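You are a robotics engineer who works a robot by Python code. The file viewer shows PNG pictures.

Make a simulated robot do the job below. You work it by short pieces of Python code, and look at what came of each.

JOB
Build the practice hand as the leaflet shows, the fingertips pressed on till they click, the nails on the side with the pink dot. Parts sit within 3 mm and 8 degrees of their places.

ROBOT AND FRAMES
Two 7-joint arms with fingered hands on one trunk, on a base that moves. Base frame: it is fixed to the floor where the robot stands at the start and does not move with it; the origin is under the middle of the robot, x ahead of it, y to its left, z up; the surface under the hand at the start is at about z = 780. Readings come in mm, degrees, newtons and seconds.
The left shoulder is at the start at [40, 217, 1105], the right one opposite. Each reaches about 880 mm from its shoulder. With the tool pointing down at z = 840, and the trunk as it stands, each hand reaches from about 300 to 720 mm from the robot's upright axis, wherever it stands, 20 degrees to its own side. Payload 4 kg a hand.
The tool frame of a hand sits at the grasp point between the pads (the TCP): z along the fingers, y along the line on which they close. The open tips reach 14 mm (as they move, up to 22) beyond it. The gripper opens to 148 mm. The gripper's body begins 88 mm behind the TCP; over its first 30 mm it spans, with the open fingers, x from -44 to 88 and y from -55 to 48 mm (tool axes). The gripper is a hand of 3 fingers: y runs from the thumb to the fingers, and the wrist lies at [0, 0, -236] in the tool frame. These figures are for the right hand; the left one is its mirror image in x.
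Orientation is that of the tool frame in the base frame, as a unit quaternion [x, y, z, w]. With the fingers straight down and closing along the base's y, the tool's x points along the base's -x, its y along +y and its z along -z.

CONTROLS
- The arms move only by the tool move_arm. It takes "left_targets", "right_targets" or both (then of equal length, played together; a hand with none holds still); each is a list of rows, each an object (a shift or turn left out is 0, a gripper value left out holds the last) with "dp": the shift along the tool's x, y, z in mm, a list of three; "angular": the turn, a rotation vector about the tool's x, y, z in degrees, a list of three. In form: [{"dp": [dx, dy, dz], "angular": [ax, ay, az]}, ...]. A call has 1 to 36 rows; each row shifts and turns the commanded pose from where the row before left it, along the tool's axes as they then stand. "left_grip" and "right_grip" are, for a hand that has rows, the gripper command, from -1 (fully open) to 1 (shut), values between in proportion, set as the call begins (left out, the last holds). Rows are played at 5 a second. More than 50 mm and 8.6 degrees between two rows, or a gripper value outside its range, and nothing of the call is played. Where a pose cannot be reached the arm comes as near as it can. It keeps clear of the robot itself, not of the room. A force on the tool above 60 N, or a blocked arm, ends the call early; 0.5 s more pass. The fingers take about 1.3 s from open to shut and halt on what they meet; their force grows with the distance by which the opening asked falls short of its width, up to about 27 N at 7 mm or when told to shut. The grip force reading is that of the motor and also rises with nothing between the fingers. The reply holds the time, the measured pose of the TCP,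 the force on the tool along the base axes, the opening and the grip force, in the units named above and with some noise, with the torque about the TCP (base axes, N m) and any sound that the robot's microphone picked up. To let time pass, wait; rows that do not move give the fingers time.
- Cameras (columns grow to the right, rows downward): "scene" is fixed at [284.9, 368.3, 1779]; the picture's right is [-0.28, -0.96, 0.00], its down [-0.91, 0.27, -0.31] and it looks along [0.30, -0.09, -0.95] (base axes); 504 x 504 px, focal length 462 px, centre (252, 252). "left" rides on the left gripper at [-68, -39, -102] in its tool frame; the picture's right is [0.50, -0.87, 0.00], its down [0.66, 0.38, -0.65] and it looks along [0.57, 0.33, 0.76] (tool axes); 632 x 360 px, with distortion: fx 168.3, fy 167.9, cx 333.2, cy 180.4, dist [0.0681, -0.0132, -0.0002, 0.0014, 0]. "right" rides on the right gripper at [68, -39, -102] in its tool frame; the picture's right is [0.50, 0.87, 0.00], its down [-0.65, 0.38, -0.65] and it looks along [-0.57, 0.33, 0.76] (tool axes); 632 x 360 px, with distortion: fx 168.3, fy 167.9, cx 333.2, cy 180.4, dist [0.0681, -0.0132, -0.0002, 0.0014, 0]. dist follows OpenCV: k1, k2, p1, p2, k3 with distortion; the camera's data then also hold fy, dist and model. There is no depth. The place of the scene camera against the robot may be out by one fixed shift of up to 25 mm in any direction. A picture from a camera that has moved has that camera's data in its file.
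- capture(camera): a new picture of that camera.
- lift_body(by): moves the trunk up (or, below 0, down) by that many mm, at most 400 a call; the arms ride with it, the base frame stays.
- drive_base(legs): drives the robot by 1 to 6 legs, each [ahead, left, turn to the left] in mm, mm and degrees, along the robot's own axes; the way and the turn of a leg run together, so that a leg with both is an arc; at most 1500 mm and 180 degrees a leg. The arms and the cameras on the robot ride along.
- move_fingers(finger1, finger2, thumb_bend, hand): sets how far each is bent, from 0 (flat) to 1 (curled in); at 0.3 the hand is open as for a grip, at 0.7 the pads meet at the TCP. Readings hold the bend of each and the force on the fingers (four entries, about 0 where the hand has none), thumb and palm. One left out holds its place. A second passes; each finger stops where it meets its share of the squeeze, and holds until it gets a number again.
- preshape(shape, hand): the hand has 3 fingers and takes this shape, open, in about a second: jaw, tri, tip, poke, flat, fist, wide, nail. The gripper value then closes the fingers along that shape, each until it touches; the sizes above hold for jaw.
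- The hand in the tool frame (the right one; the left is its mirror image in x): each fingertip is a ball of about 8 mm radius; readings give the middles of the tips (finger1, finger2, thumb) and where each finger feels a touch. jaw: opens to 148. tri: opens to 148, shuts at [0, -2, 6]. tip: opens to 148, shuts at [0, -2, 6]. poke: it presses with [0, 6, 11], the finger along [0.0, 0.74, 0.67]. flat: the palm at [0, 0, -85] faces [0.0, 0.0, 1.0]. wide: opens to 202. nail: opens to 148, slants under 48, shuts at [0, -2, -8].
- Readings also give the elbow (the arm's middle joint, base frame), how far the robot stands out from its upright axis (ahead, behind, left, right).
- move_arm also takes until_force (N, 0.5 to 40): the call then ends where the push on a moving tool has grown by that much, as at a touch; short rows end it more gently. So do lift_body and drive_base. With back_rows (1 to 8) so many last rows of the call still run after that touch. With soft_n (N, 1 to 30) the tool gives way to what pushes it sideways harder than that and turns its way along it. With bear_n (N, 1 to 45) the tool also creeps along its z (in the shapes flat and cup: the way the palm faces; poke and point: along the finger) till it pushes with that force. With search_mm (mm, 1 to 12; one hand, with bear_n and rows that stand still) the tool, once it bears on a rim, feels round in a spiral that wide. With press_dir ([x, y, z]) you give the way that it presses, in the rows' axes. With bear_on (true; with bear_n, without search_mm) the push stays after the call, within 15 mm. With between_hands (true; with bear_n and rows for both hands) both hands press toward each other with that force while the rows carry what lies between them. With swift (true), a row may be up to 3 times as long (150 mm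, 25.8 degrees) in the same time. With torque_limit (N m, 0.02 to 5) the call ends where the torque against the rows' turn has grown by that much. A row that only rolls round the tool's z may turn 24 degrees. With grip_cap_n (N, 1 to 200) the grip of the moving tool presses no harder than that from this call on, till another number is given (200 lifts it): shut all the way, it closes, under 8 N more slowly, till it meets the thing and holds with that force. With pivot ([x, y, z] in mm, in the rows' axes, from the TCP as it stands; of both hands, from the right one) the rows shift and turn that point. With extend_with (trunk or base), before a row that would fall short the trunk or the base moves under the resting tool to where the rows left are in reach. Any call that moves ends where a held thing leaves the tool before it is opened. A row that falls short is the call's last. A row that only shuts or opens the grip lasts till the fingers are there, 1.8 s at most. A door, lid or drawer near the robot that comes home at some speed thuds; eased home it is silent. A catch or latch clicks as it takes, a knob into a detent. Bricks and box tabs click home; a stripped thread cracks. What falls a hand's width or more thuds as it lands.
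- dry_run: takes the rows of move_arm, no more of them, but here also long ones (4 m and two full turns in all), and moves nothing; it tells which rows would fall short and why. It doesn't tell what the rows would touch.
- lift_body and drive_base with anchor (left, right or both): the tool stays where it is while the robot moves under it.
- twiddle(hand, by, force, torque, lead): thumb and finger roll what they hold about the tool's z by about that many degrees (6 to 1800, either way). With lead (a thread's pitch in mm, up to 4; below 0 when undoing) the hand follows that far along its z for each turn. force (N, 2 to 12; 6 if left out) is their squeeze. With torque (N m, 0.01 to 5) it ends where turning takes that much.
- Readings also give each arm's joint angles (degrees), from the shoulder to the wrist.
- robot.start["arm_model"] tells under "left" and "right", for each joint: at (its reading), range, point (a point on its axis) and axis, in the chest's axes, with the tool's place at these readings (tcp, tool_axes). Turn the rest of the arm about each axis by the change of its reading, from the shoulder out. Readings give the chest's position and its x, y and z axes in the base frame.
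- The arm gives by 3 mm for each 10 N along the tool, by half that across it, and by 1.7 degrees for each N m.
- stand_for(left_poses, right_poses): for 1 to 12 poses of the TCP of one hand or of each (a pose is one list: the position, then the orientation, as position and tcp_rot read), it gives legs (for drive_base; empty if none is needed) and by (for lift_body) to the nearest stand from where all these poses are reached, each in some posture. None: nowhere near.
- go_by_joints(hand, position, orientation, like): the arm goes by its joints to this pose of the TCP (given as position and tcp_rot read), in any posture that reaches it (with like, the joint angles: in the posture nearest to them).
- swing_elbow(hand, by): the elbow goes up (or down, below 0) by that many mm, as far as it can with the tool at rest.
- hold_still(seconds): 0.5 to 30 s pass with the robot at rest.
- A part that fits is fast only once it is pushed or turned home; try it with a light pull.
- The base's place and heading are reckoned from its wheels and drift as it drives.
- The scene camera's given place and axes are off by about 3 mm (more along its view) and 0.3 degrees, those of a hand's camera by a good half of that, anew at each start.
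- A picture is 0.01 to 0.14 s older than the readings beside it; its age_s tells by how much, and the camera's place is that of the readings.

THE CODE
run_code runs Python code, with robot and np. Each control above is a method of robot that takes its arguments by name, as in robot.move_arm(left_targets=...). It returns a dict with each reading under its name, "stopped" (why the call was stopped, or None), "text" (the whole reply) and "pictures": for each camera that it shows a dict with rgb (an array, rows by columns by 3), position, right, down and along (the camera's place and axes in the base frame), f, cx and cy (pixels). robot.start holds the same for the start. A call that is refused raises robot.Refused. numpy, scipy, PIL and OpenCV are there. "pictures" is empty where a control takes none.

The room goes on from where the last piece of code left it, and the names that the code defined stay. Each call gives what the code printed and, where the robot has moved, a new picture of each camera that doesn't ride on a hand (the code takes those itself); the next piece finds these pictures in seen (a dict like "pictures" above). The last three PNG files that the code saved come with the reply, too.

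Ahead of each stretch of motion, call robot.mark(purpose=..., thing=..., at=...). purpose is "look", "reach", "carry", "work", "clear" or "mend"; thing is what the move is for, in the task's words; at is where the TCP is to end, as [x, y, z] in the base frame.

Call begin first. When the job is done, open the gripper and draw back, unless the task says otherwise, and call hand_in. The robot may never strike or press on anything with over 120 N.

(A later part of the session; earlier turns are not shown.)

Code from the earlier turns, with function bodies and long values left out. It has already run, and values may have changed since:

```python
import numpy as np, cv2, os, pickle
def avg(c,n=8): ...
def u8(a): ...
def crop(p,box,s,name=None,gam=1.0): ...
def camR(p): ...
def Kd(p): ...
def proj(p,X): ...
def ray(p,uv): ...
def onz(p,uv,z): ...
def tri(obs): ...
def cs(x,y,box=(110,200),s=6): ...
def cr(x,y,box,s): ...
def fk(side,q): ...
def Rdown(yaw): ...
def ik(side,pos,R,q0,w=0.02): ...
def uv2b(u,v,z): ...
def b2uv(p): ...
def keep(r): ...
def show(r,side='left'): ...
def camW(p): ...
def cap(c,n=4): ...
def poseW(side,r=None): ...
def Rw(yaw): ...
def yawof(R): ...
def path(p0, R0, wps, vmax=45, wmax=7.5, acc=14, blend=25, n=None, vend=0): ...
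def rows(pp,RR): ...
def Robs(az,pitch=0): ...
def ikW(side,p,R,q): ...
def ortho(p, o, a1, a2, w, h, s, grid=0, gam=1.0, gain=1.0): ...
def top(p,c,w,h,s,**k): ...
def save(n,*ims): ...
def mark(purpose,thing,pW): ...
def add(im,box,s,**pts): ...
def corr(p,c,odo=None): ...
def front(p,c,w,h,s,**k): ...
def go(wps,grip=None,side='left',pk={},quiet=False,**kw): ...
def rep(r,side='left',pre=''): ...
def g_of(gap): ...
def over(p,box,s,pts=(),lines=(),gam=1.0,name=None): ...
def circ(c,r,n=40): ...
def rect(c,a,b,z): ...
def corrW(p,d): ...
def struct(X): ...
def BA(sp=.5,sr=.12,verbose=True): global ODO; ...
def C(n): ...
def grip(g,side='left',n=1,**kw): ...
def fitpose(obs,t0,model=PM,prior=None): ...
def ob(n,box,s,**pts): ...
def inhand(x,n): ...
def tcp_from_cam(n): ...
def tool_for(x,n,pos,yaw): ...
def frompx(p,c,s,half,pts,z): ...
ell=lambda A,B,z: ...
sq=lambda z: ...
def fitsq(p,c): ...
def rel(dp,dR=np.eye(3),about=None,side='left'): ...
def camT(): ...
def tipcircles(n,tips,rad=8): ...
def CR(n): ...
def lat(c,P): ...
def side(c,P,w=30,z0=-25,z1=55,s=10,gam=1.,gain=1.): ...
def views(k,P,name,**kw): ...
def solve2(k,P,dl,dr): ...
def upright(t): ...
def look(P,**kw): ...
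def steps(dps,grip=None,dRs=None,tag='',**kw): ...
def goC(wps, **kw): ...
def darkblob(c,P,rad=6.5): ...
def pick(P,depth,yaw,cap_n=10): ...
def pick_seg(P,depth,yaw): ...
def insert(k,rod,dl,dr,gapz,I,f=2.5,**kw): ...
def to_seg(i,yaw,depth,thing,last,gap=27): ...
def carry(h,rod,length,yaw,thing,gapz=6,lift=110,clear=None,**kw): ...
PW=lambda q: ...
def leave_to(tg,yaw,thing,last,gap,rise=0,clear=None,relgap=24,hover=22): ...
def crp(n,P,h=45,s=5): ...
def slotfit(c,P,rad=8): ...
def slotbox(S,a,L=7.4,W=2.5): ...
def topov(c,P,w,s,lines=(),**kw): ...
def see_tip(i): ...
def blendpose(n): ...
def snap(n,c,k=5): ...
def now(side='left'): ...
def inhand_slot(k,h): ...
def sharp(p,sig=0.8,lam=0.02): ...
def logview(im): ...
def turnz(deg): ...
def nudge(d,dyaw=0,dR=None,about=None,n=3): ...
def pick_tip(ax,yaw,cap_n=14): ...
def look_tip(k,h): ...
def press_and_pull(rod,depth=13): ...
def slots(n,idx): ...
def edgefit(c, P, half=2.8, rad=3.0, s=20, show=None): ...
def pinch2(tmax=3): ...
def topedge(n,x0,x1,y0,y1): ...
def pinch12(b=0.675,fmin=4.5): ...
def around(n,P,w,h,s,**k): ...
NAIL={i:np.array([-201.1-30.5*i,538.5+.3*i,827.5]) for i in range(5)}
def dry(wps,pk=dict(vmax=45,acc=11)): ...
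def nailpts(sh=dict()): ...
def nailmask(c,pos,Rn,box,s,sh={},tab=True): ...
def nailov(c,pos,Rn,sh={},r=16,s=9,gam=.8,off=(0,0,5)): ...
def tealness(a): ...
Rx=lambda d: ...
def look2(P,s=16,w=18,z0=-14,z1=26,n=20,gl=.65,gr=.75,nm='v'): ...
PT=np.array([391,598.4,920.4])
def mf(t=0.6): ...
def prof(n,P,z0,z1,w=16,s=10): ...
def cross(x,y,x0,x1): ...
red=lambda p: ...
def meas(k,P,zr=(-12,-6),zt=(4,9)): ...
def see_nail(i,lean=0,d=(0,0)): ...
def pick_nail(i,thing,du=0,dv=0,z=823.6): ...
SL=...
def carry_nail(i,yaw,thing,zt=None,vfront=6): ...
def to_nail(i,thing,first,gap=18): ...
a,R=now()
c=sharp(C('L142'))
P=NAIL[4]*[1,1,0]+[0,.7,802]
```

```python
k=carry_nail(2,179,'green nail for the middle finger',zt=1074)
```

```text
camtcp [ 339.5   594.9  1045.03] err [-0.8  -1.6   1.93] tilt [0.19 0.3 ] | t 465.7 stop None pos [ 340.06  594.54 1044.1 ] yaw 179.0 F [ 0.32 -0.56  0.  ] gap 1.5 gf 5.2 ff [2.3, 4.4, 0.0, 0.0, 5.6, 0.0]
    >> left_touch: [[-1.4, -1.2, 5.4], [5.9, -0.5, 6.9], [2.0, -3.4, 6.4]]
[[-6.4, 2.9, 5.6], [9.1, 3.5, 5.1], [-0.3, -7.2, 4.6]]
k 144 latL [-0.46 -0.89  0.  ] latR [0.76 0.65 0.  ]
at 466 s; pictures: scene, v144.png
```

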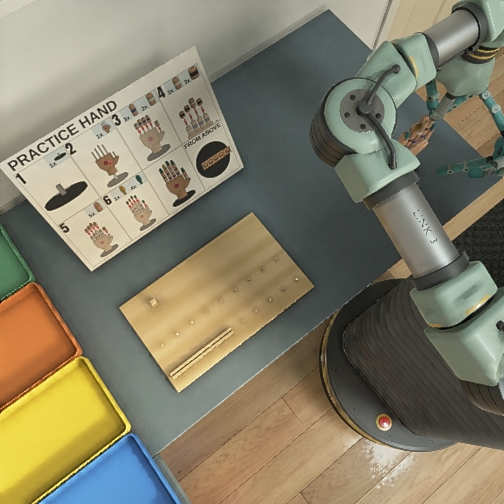

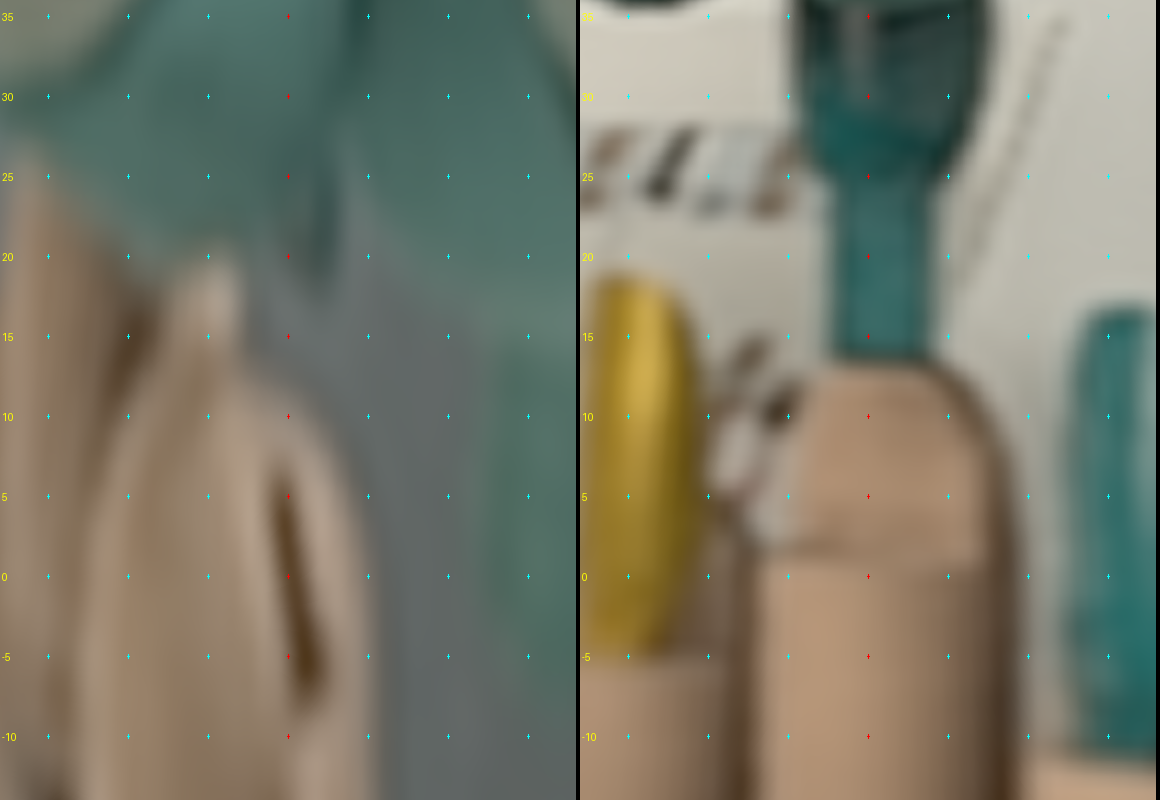

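```python
c=sharp(C('L144')); q=sharp(CR('R144'))
save('a144.png',crop(c,(308,125,358,200),11,gam=.6),crop(q,(308,5,358,80),11,gam=.7))
save('b144.png',side(sharp(CR('R132')),SL[3],w=18,z0=0,z1=50,s=14,gam=.7),side(q,SL[2],w=18,z0=0,z1=50,s=14,gam=.7))
```

```text
at 466 s; pictures: a144.png, b144.png
```

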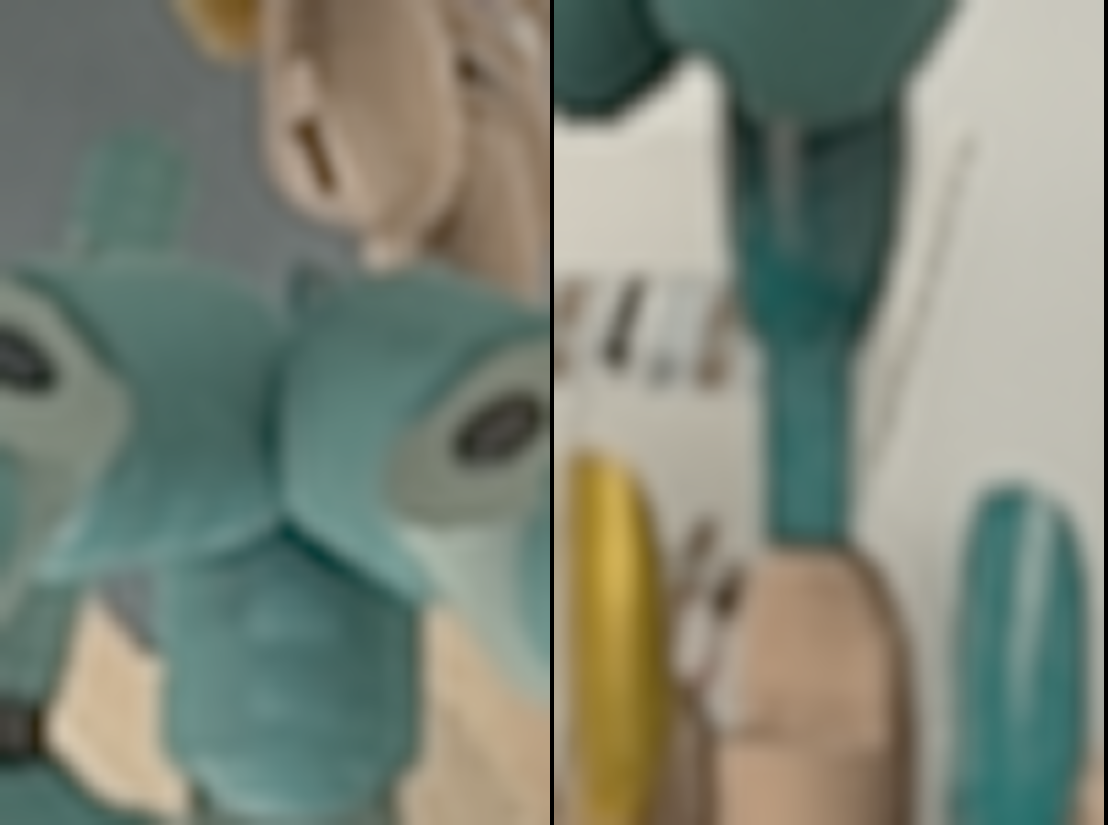

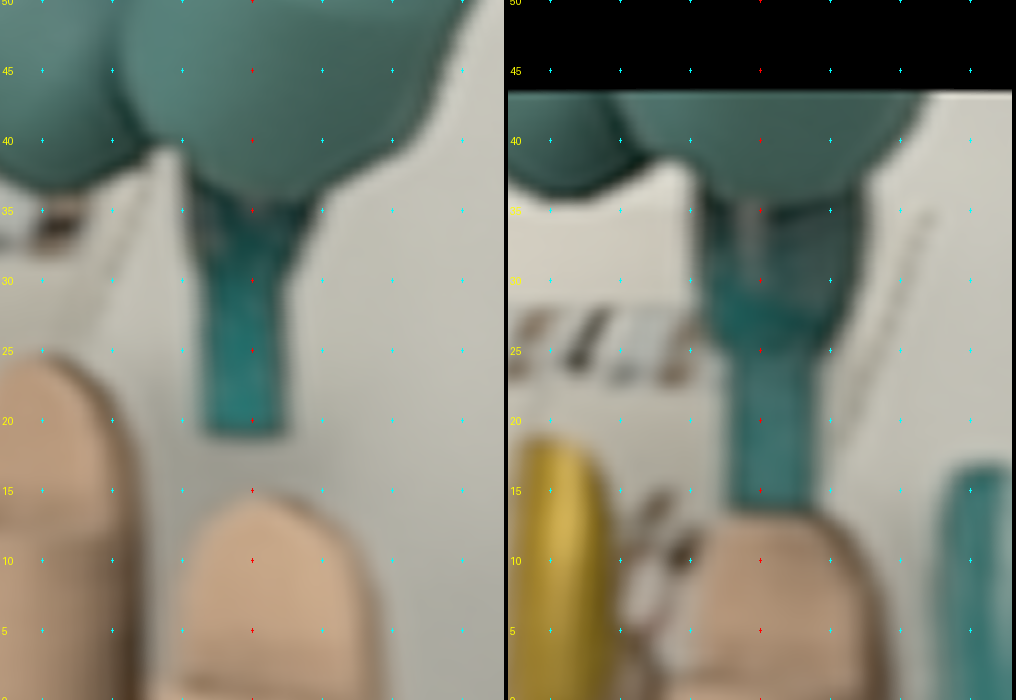

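```python
p,R=tcp_from_cam('L144'); TAB=np.array([345.0,597.8,1006.6]); hT=R.T@(TAB-p); print('tab in tool',hT)
Rt=Rw(179-33); tg=np.array([339.7,597.5,1007.0])-Rt@hT; print(tg)
a,Ra=now(); p0,_=poseW('left'); dry([(tg-a+p0,Rt)],pk=dict(vmax=24,wmax=4,acc=8)); dry([(tg-a+p0,Rt),(tg-a+p0+[0,2,-24],Rt)],pk=dict(vmax=24,wmax=4,acc=8))
```

```text
tab in tool [ 5.32 -2.79 38.46]
[ 333.73  598.17 1045.46]
12 every row is in reach
left fingertips at the last pose, as now bent (base frame): [[677.0, -86.0, 1039.0], [672.0, -101.0, 1039.0], [685.0, -95.0, 1039.0]]
13 every row is in reach
left fingertips at the last pose, as now bent (base frame): [[678.0, -86.0, 1015.0], [674.0, -100.0, 1015.0], [687.0, -94.0, 1015.0]]
at 466 s; pictures: scene
```

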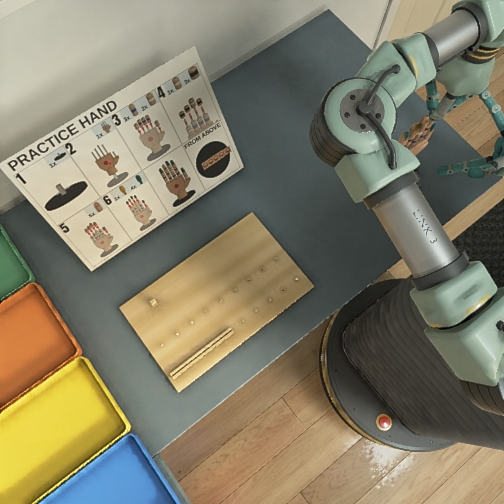

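```python
tg2=tg+[0,-.5,2.5]; mark('carry','green nail for the middle finger',tg2)
r=goC([(tg2,Rt)],pk=dict(vmax=24,wmax=4,acc=8),still=1); print(r['left_fingertips'])
k=look2(SL[2],z0=-14,z1=42,s=15)
```

```text
camtcp [ 334.96  596.13 1048.19] err [ 1.23 -1.53  0.23] tilt [-0.45 -0.19] | t 468.7 stop None pos [ 335.5   595.79 1047.5 ] yaw 146.0 F [-0.24 -0.34  0.1 ] gap 2.1 gf 5.2 ff [2.3, 4.8, 0.0, 0.0, 5.4, 0.0]
    >> left_touch: [[0.3, 0.1, 6.5], [5.5, -1.4, 6.1], [3.3, -2.6, 6.5]]
[[-6.4, 2.9, 5.6], [7.8, 3.3, 5.4], [-0.3, -7.2, 4.6]]
k 145 latL [-0.87 -0.49  0.  ] latR [0.76 0.65 0.  ]
at 469 s; pictures: scene, v145.png
```

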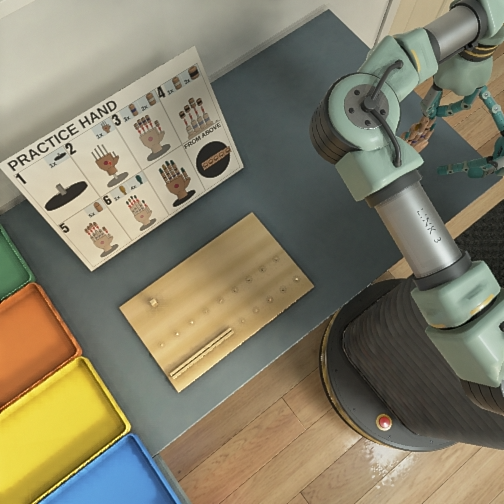

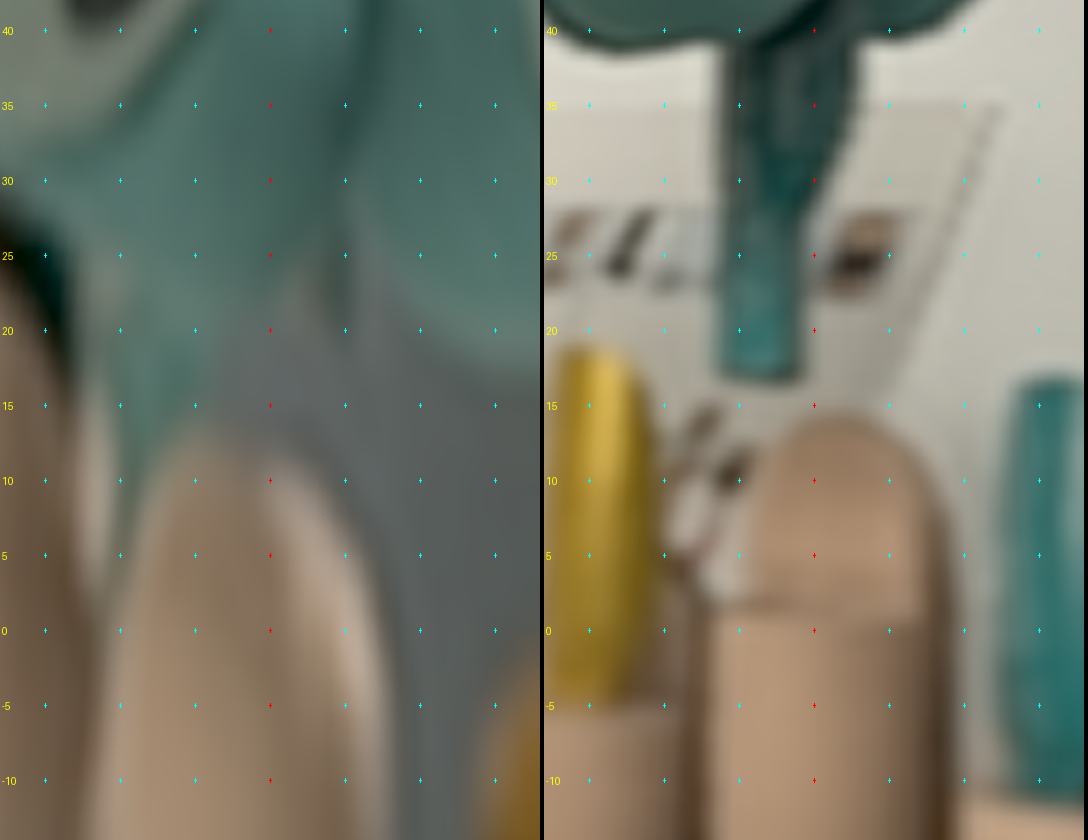

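```python
def tipmodel(yaw=-1):
    th=np.radians(np.arange(0,360,8)); pts=[np.c_[8*np.cos(th),8*np.sin(th),0*th+z] for z in (-15,-.3)]
    up=[]
    for z,rr in [(0,8),(5.5,8)]+[(5.5+8*np.sin(a),8*np.cos(a)) for a in np.radians(np.arange(10,91,10))]:
        X=np.c_[rr*np.cos(th),np.maximum(rr*np.sin(th),-2.1),0*th+z]; up.append(X)
    Rz=turnz(yaw); return np.vstack(pts)@Rz.T,np.vstack(up)@Rz.T
def tipov(c,A,P,w=14,s=20,extra=()):
    im=top(c,P,w,w,s,gam=.7).copy(); m=np.zeros(im.shape[:2],np.uint8); cam=np.array(c['position'])
    def f(X): X=cam+(X-cam)*((P[2]-cam[2])/(X[:,2:3]-cam[2])); return np.c_[(X[:,0]-P[0]+w)*s,(w-X[:,1]+P[1])*s]
    for X in tipmodel(): cv2.fillConvexPoly(m,cv2.convexHull(f(X+A).astype(np.int32)),255)
    cs,_=cv2.findContours(m,cv2.RETR_EXTERNAL,cv2.CHAIN_APPROX_NONE); cv2.drawContours(im,cs,-1,(0,255,0),1)
    sl=np.array([[-3.65,-5.25,0],[3.65,-5.25,0],[3.65,-2.75,0],[-3.65,-2.75,0]])@turnz(-1).T+A; cv2.polylines(im,[f(sl).astype(np.int32)],True,(0,255,255),1)
    for X in extra: cv2.polylines(im,[f(X).astype(np.int32)],True,(255,0,0),1)
    return im
def tabrect(n,psi):
    p,R=tcp_from_cam(n); T=p+R@hT; return T,np.array([[-3.15,-.9,0],[3.15,-.9,0],[3.15,.9,0],[-3.15,.9,0]])@turnz(psi).T+T
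T4,r4=tabrect('L144',32); T5,r5=tabrect('L145',-1); print(T4,T5)
save('o145.png',tipov(sharp(C('L144')),np.array([339.7,603.8,994.1]),np.array([343,597,994.1]),w=17,s=18,extra=[r4]),tipov(sharp(C('L145')),np.array([340.4,602.6,994.1]),np.array([343,597,994.1]),w=17,s=18,extra=[r5]))
```

```text
[ 345.   597.8 1006.6] [ 340.63  595.34 1009.68]
at 469 s; pictures: o145.png
```

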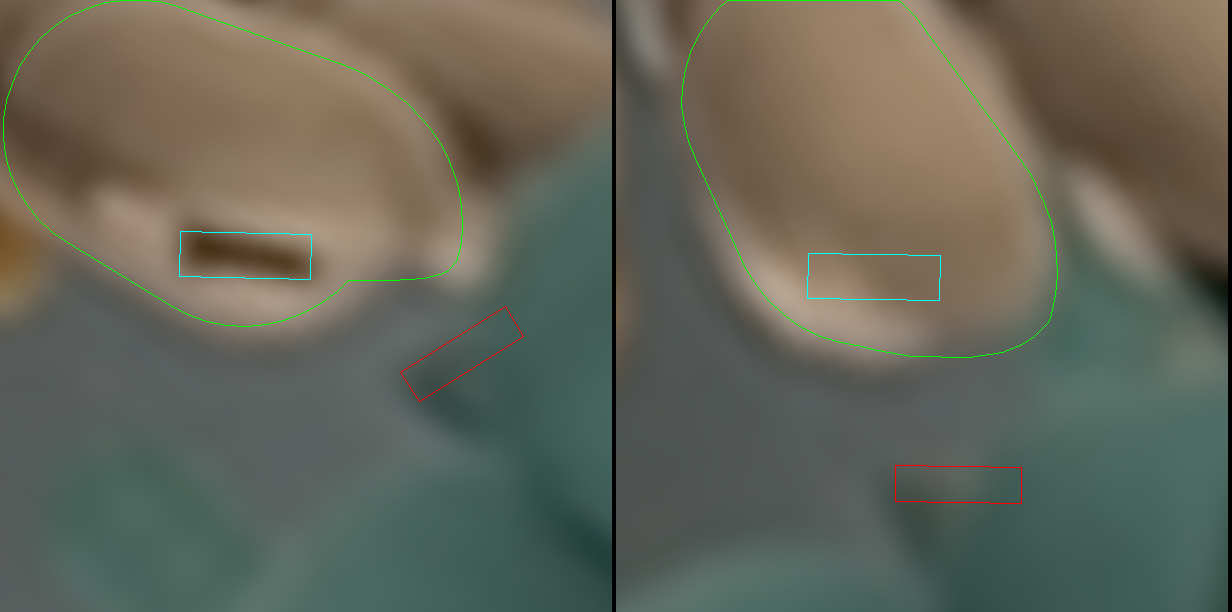

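```python
mark('carry','green nail for the middle finger',now()[0]+[0,2.7,-11.5])
r=steps([[0,.2,-2.5],[0,.5,-3.5],[0,.9,-3],[0,.9,-2],[0,0,0]],until_force=2.5); print(r['left_fingertips'])
k=look2(SL[2],z0=-14,z1=32,s=18,w=16)
T6,r6=tabrect('L%d'%k,-1); print(T6)
save('o%d.png'%k,tipov(sharp(C('L145')),np.array([340.2,602.4,994.1]),np.array([341,601,994.1]),w=17,s=18,extra=[r5]),tipov(sharp(C('L%d'%k)),np.array([340.2,602.4,994.1]),np.array([341,601,994.1]),w=17,s=18,extra=[r6]))
```

```text
cmd [  0.    2.5 -11. ] got [  0.76   3.63 -12.09] camtcp [ 335.72  599.77 1036.1 ] | t 470.0 stop None pos [ 336.5   600.24 1036.1 ] yaw 146.0 F [0.01 0.85 0.5 ] gap 2.0 gf 5.5 ff [2.4, 4.6, 0.0, 0.1, 5.2, 0.0]
    >> left_touch: [[0.7, 0.3, 6.1], [5.6, -1.3, 5.6], [2.5, -3.1, 5.9]]
[[-6.4, 2.9, 5.6], [7.8, 3.3, 5.4], [-0.3, -7.2, 4.6]]
k 146 latL [-0.88 -0.47  0.  ] latR [0.76 0.65 0.  ]
[341.43 598.99 997.6 ]
at 470 s; pictures: scene, v146.png, o146.png
```

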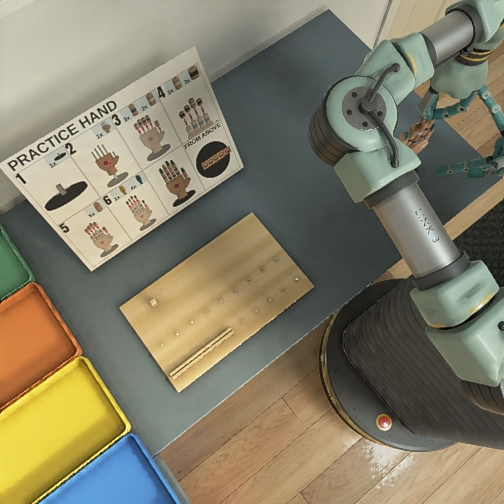

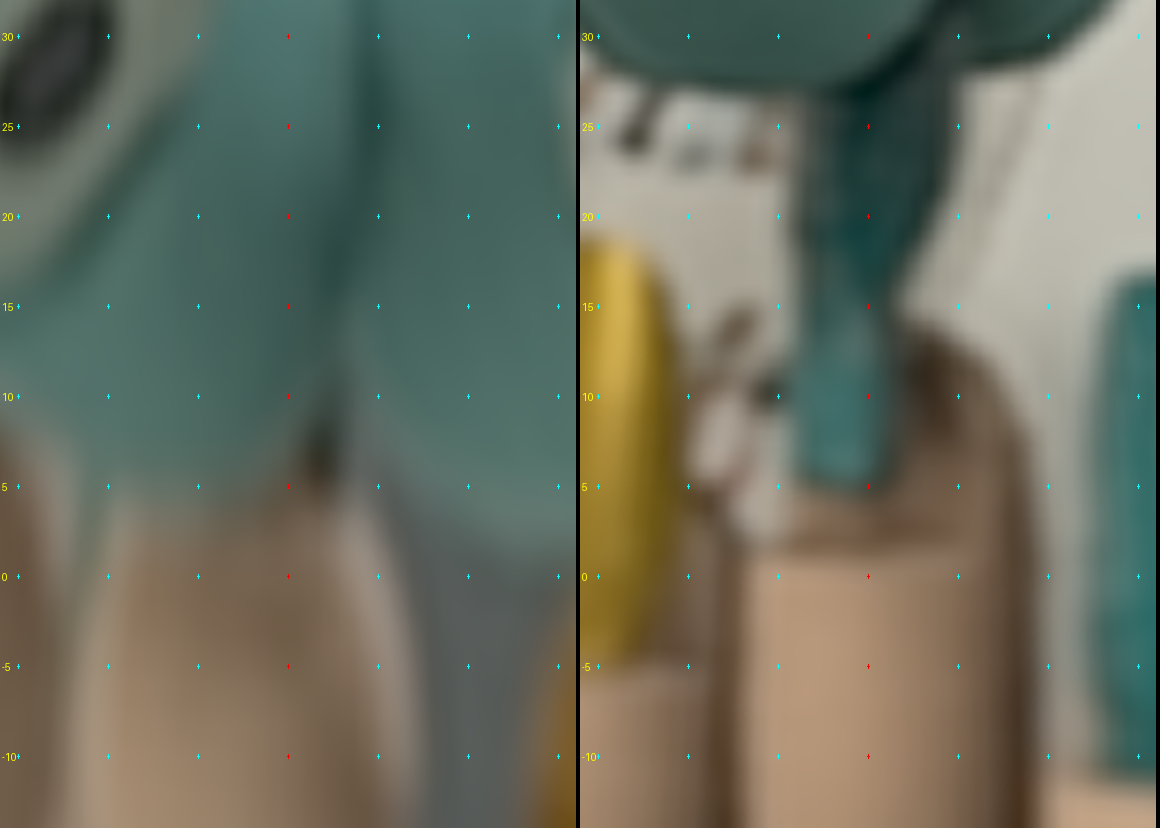

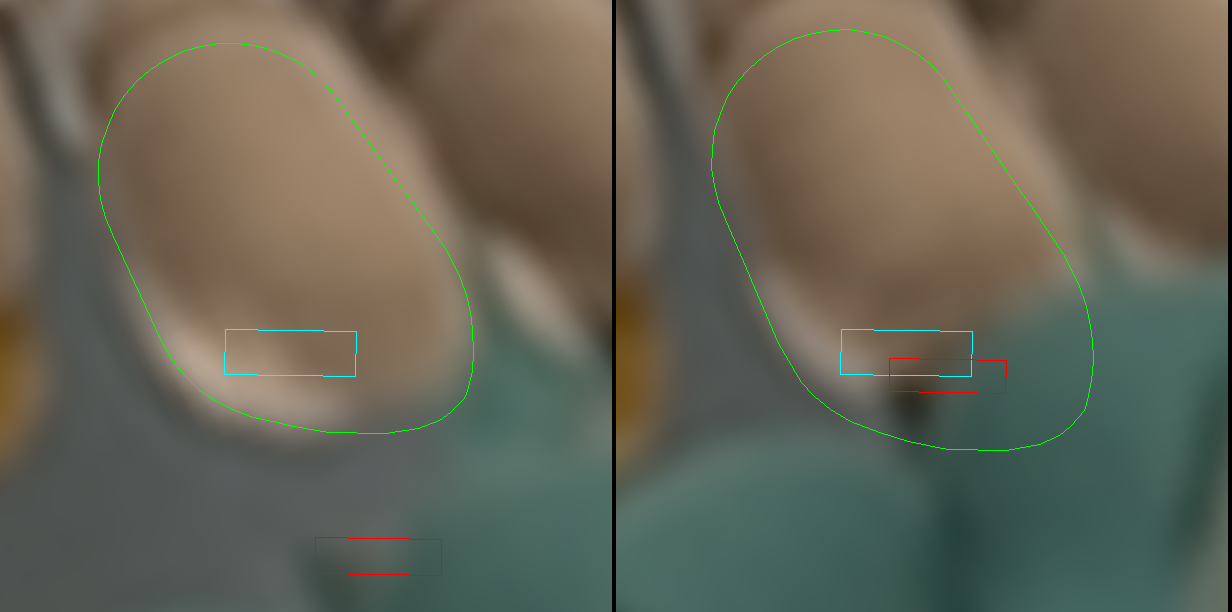

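```python
mark('work','green nail for the middle finger',now()[0]+[-.2,0,-11.5])
r=steps([[-.1,0,-1]]*2+[[0,0,-1]]*4+[[0,0,-1.4]]*4+[[0,0,0]],until_force=2.0); print(r['left_fingertips'])
k=look2(SL[2],z0=-14,z1=32,s=18,w=20)
```

```text
cmd [ -0.2   0.  -11.6] got [-1.18 -0.79 -4.23] camtcp [ 334.54  598.98 1031.88] | t 471.8 stop stopped in row 6 (left hand): the force on the tool changed by as much as was asked; the commanded pose now lies on the row's line, as far along as the tool got pos [ 334.63  599.04 1031.4 ] yaw 146.0 F [0.16 0.69 0.3 ] gap 3.7 gf 6.0 ff [2.8, 5.4, 0.1, 0.0, 5.4, 0.1]
    >> left_touch: [[0.0, -0.4, 6.1], [4.9, -0.7, 6.2], [2.7, -3.4, 6.0]]
    >> stopped in row 6 (left hand): the force on the tool changed by as much as was asked; the commanded pose now lies on the row's line, as far along as the tool got
[[-4.7, 2.7, 5.8], [7.8, 3.3, 5.4], [-0.3, -7.2, 4.6]]
k 147 latL [-0.88 -0.48  0.  ] latR [0.76 0.65 0.  ]
at 472 s; pictures: scene, v147.png
```

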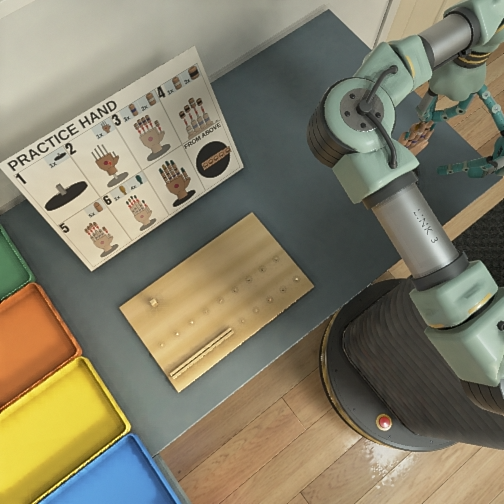

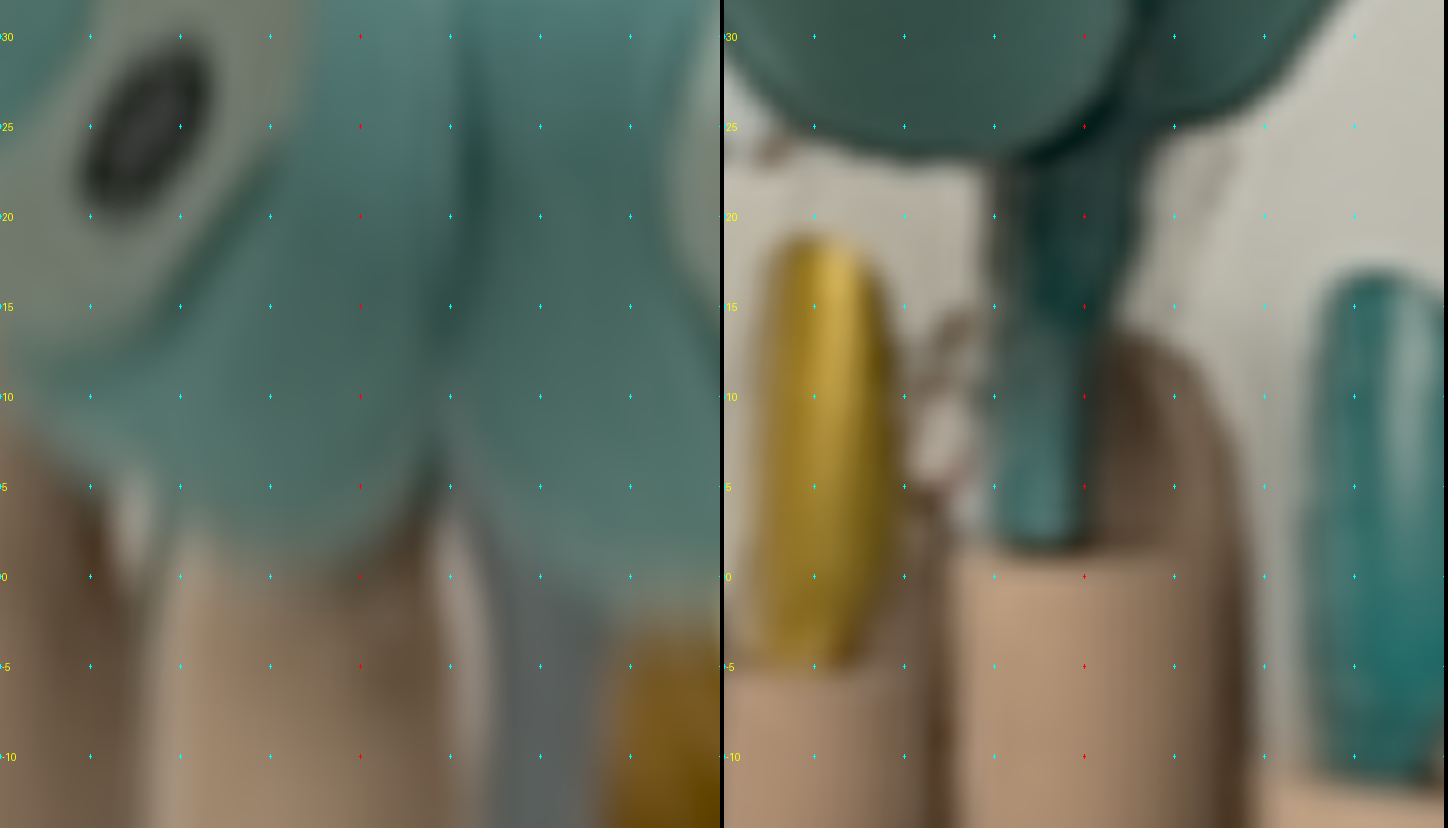

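```python
T7,r7=tabrect('L147',-3); print(T7)
save('o147.png',tipov(sharp(C('L146')),np.array([340.8,603.1,994.1]),np.array([341,601,994.1]),w=17,s=18,extra=[r6]),tipov(sharp(C('L147')),np.array([340.5,602.8,994.1]),np.array([341,601,994.1]),w=17,s=18,extra=[r7]))
for n in ('R145','R146','R147'):
    x,p=prof(n,SL[2],-9,-3); e=cross(x,p[:,0],-9,-5),cross(x,p[:,2],7.5,12)
    zz={'R145':(17.5,21),'R146':(6,9),'R147':(2.5,5)}[n]; x,p=prof(n,SL[2],*zz); t=(p[:,1]-p[:,0])/(p[:,1]+p[:,0]+20); m=np.abs(x+2)<5.5; t0=np.median(np.sort(t[m])[:25]); w=np.clip(np.clip((t-t0)/(t[m].max()-t0),0,1)*m*2-.5,0,1)
    print(n,e,np.mean(e),'tab',(w*x).sum()/w.sum(),w.sum()/10)
```

```text
[340.21 598.19 993.37]
R145 (np.float64(-6.690554748854399), np.float64(9.608865195612442)) 1.4591552233790215 tab -3.654257385069485 4.369806381426157
R146 (np.float64(-6.695371949432907), np.float64(9.621014269919733)) 1.4628211602434131 tab -1.496573759959956 4.915545150606263
R147 (np.float64(-6.833087182665599), np.float64(9.545144973630073)) 1.356028895482237 tab -2.7016954220720573 5.343452493441654
at 472 s; pictures: o147.png
```

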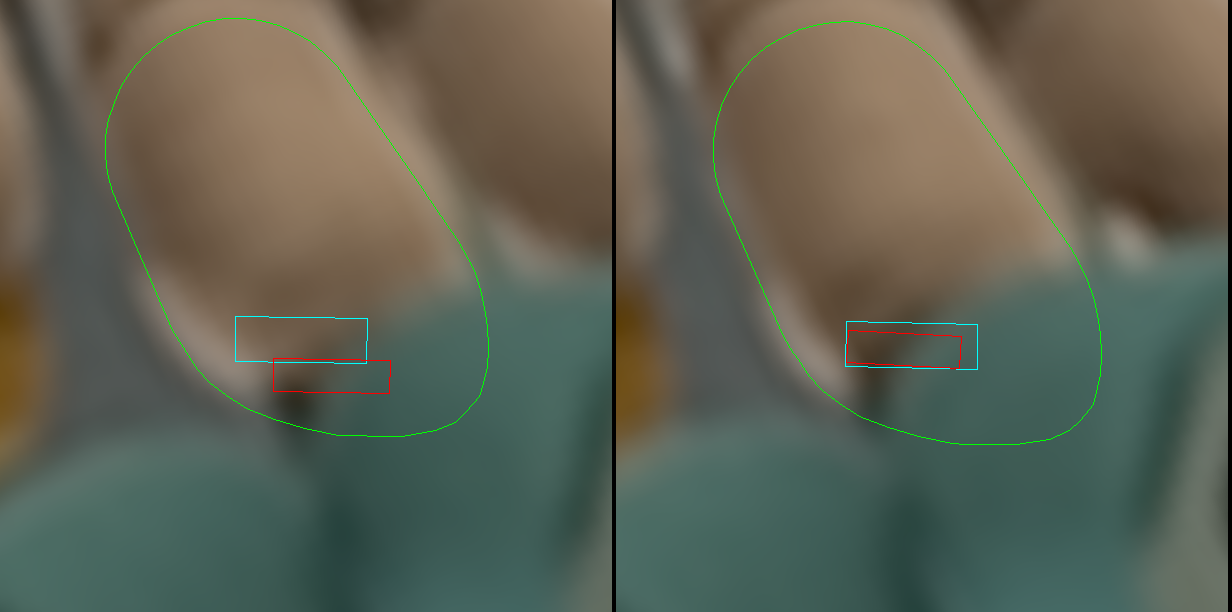

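```python
mark('mend','green nail for the middle finger',now()[0]+[.7,1.2,1.2])
r=steps([[0,0,.9],[.3,.5,.3],[.3,.5,0],[0,0,0]]); print(r['left_fingertips'])
k=look2(SL[2],z0=-14,z1=32,s=18,w=20)
def tabR(n,zz):
    x,p=prof(n,SL[2],-9,-3); e=cross(x,p[:,0],-9,-5),cross(x,p[:,2],7.5,12)
    x,p=prof(n,SL[2],*zz); t=(p[:,1]-p[:,0])/(p[:,1]+p[:,0]+20); m=np.abs(x+2)<5.5; t0=np.median(np.sort(t[m])[:25]); w=np.clip(np.clip((t-t0)/(t[m].max()-t0),0,1)*m*2-.5,0,1)
    print(n,'slot',np.mean(e)-2.6,'tab',(w*x).sum()/w.sum(),w.sum()/10)
tabR('R%d'%k,(4,7)); T8,r8=tabrect('L%d'%k,-3); print(T8)
save('o%d.png'%k,tipov(sharp(C('L%d'%k)),np.array([340.5,602.8,994.1]),np.array([341,601,994.1]),w=17,s=18,extra=[r8]))
```

```text
cmd [0.6 1.  1.2] got [-0.41  1.24  1.01] camtcp [ 334.13  600.22 1032.89] | t 472.8 stop None pos [ 334.9   601.08 1032.3 ] yaw 146.0 F [ 0.   0.  -0.3] gap 3.4 gf 5.0 ff [2.5, 4.7, 0.0, 0.0, 4.4, 0.0]
    >> left_touch: [[0.0, -0.3, 6.5], [5.0, -1.4, 6.0], [3.0, -3.4, 5.9]]
[[-6.0, 2.5, 4.9], [7.8, 3.3, 5.4], [0.4, -8.0, 4.3]]
k 148 latL [-0.88 -0.48  0.  ] latR [0.76 0.65 0.  ]
R148 slot -1.3317917014313476 tab -1.0885336758887747 5.039919427302196
[339.81 599.4  994.38]
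at 473 s; pictures: scene, v148.png, o148.png
```

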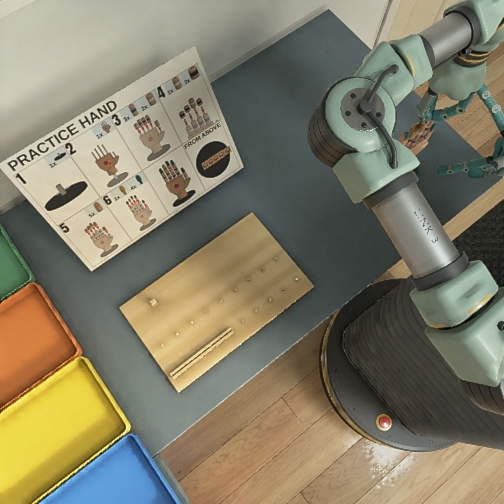

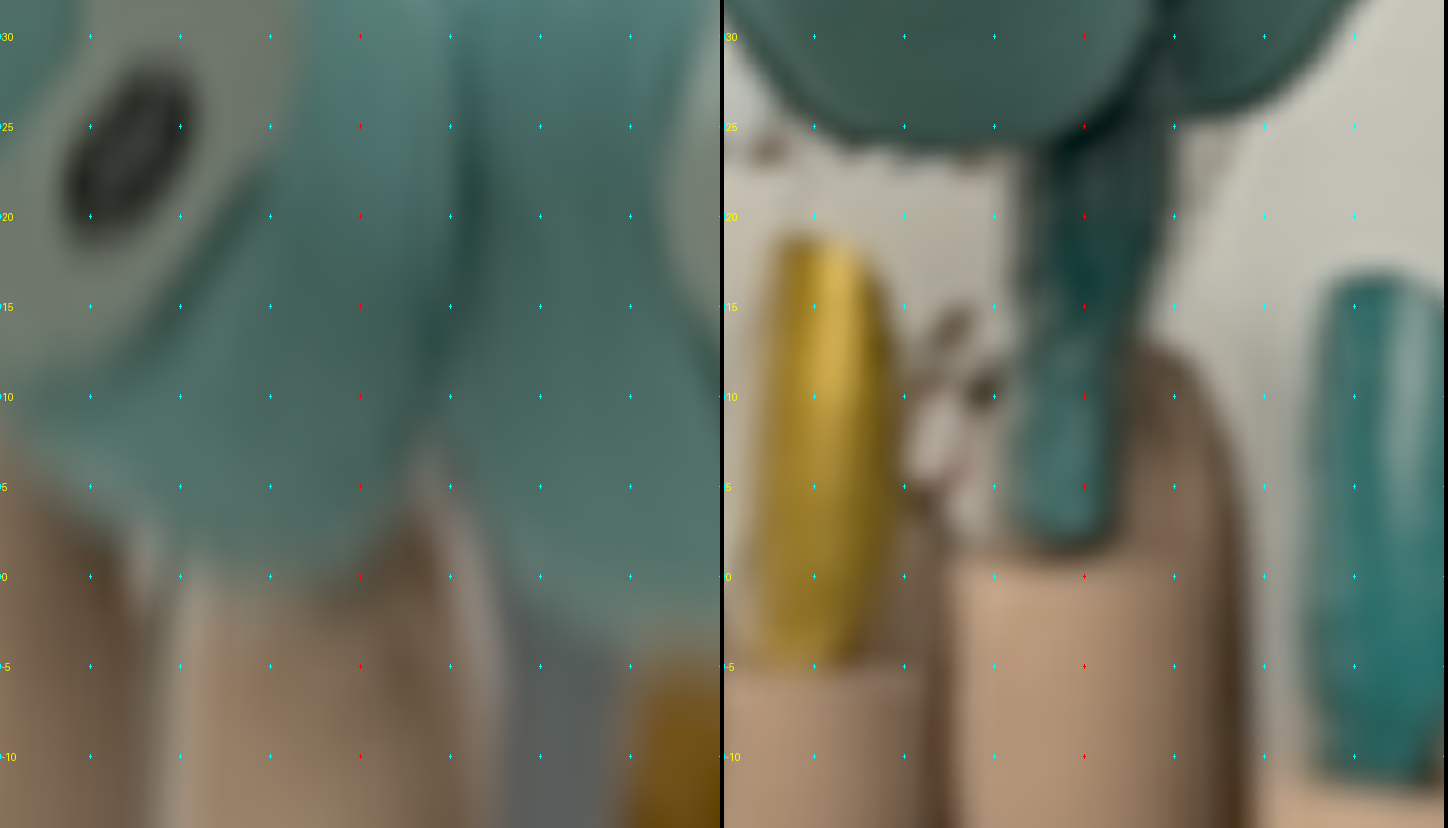

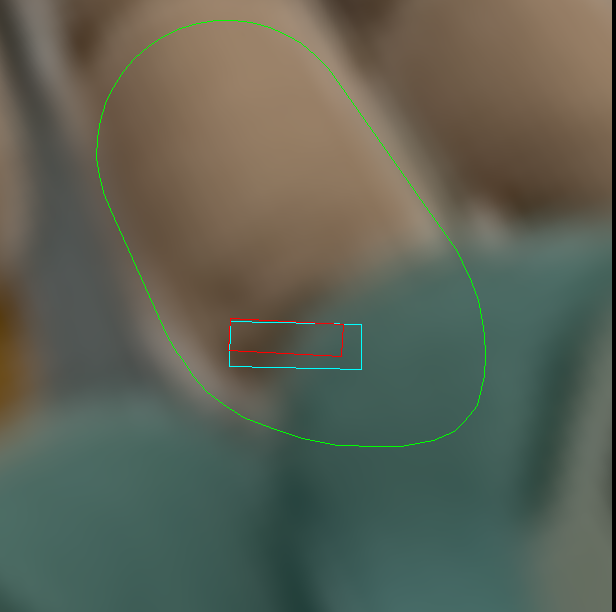

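```python
mark('work','green nail for the middle finger',now()[0]+[0,0,-8])
r=steps([[0,0,-.8]]*3+[[0,0,-1.2]]*5+[[0,0,0]],until_force=2.0); print(r['left_fingertips'])
k=look2(SL[2],z0=-14,z1=32,s=18,w=20); tabR('R%d'%k,(2.5,5))
```

```text
cmd [ 0.   0.  -8.4] got [ 1.   -0.19 -6.65] camtcp [ 335.14  600.03 1026.24] | t 474.9 stop None pos [ 335.07  600.16 1025.7 ] yaw 146.0 F [-0.98 -1.12  0.5 ] gap 3.4 gf 5.5 ff [2.5, 4.8, 0.1, 0.0, 4.5, 0.1]
    >> left_touch: [[0.0, 0.0, 6.3], [4.6, -0.7, 6.3], [3.4, -3.2, 6.4]]
[[-6.0, 2.5, 4.9], [7.8, 3.3, 5.4], [0.4, -8.0, 4.3]]
k 149 latL [-0.88 -0.47  0.  ] latR [0.76 0.65 0.  ]
R149 slot -0.7491484963162103 tab -0.4979592725080141 4.9925744408876565
at 475 s; pictures: scene, v149.png
```

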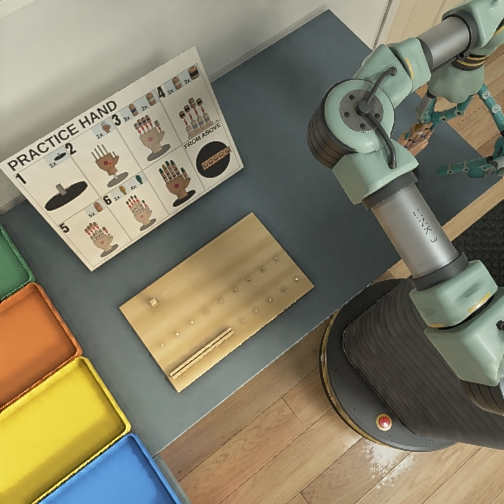

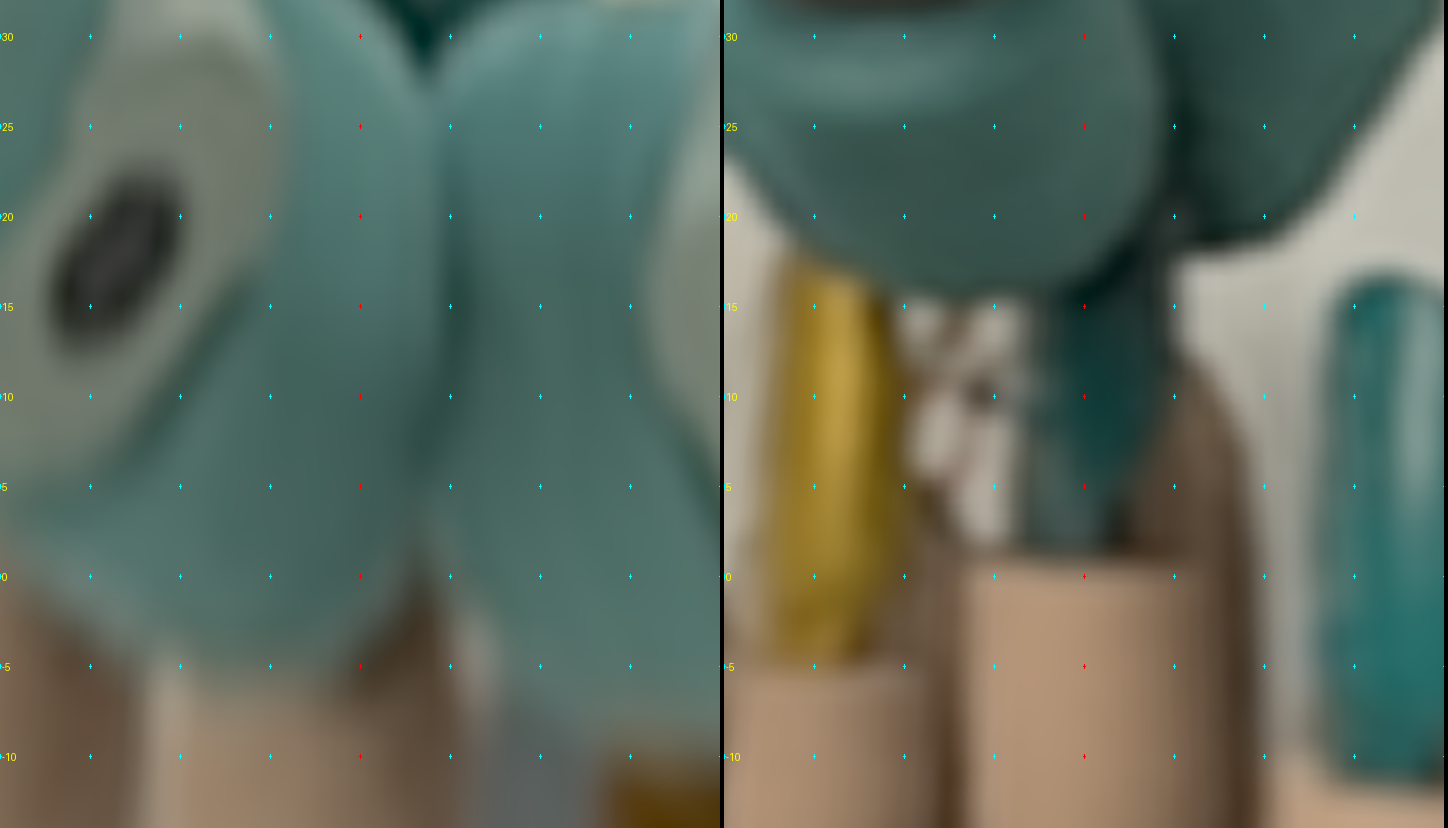

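```python
r=steps([[0,0,-.9]]*3+[[0,0,0]],until_force=2.0)
a,R=now(); mark('clear','green nail for the middle finger',a+[0,0,30])
r=steps([[0,0,0]]*2+[[0,0,2],[0,0,5],[0,0,8],[0,0,8],[0,0,5]],grip=g_of(9),grip_cap_n=12); print(r['left_fingertips'])
k=look2(SL[2],z0=-14,z1=36,s=14,w=36)
q=sharp(CR('R%d'%k)); save('a%d.png'%k,crop(q,(285,25,400,260),4,gam=.8))
```

```text
cmd [ 0.   0.  -2.7] got [ 0.53  0.23 -2.4 ] camtcp [ 335.66  600.26 1023.84] | t 475.9 stop None pos [ 335.74  600.21 1024.5 ] yaw 146.0 F [ 0.37 -0.69  1.7 ] gap 3.4 gf 5.3 ff [2.5, 5.0, 0.0, 0.0, 4.8, 0.2]
    >> left_touch: [[-0.3, -0.3, 6.2], [4.8, -0.7, 6.2], [2.8, -3.2, 5.9]]
cmd [ 0  0 28] got [ 0.02 -1.09 28.17] camtcp [ 335.68  599.17 1052.  ] | t 478.4 stop None pos [ 336.43  599.51 1051.5 ] yaw 146.0 F [-0.04 -0.09  0.4 ] gap 9.3 gf 0.1 ff [0.0, 0.1, 0.1, 0.1, 0.0, 0.1]
[[-10.7, 6.1, 5.1], [11.2, 6.2, 5.8], [-0.4, -11.9, 5.8]]
k 150 latL [-0.88 -0.47  0.  ] latR [0.76 0.65 0.  ]
at 478 s; pictures: scene, a150.png
```

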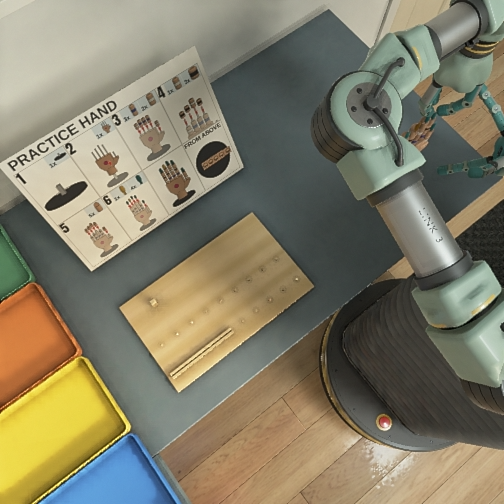

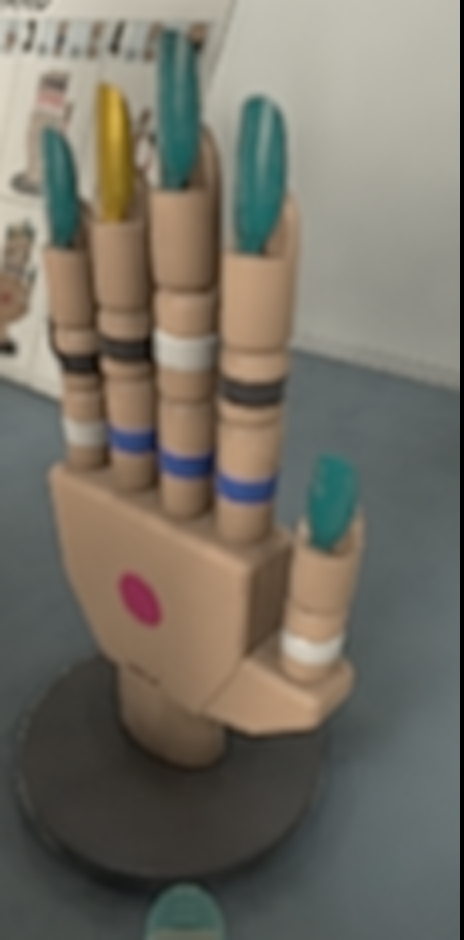

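```python
q=sharp(CR('R150')); c=sharp(C('L150'))
save('f150a.png',*[side(q,P,w=12,z0=-24,z1=32,s=10,gam=.75) for P in (SL[0],SL[1],SL[2],SL[3],PT)])
save('f150b.png',crop(c,(250,40,420,200),6,gam=.7))
```

```text
at 478 s; pictures: f150a.png, f150b.png
```

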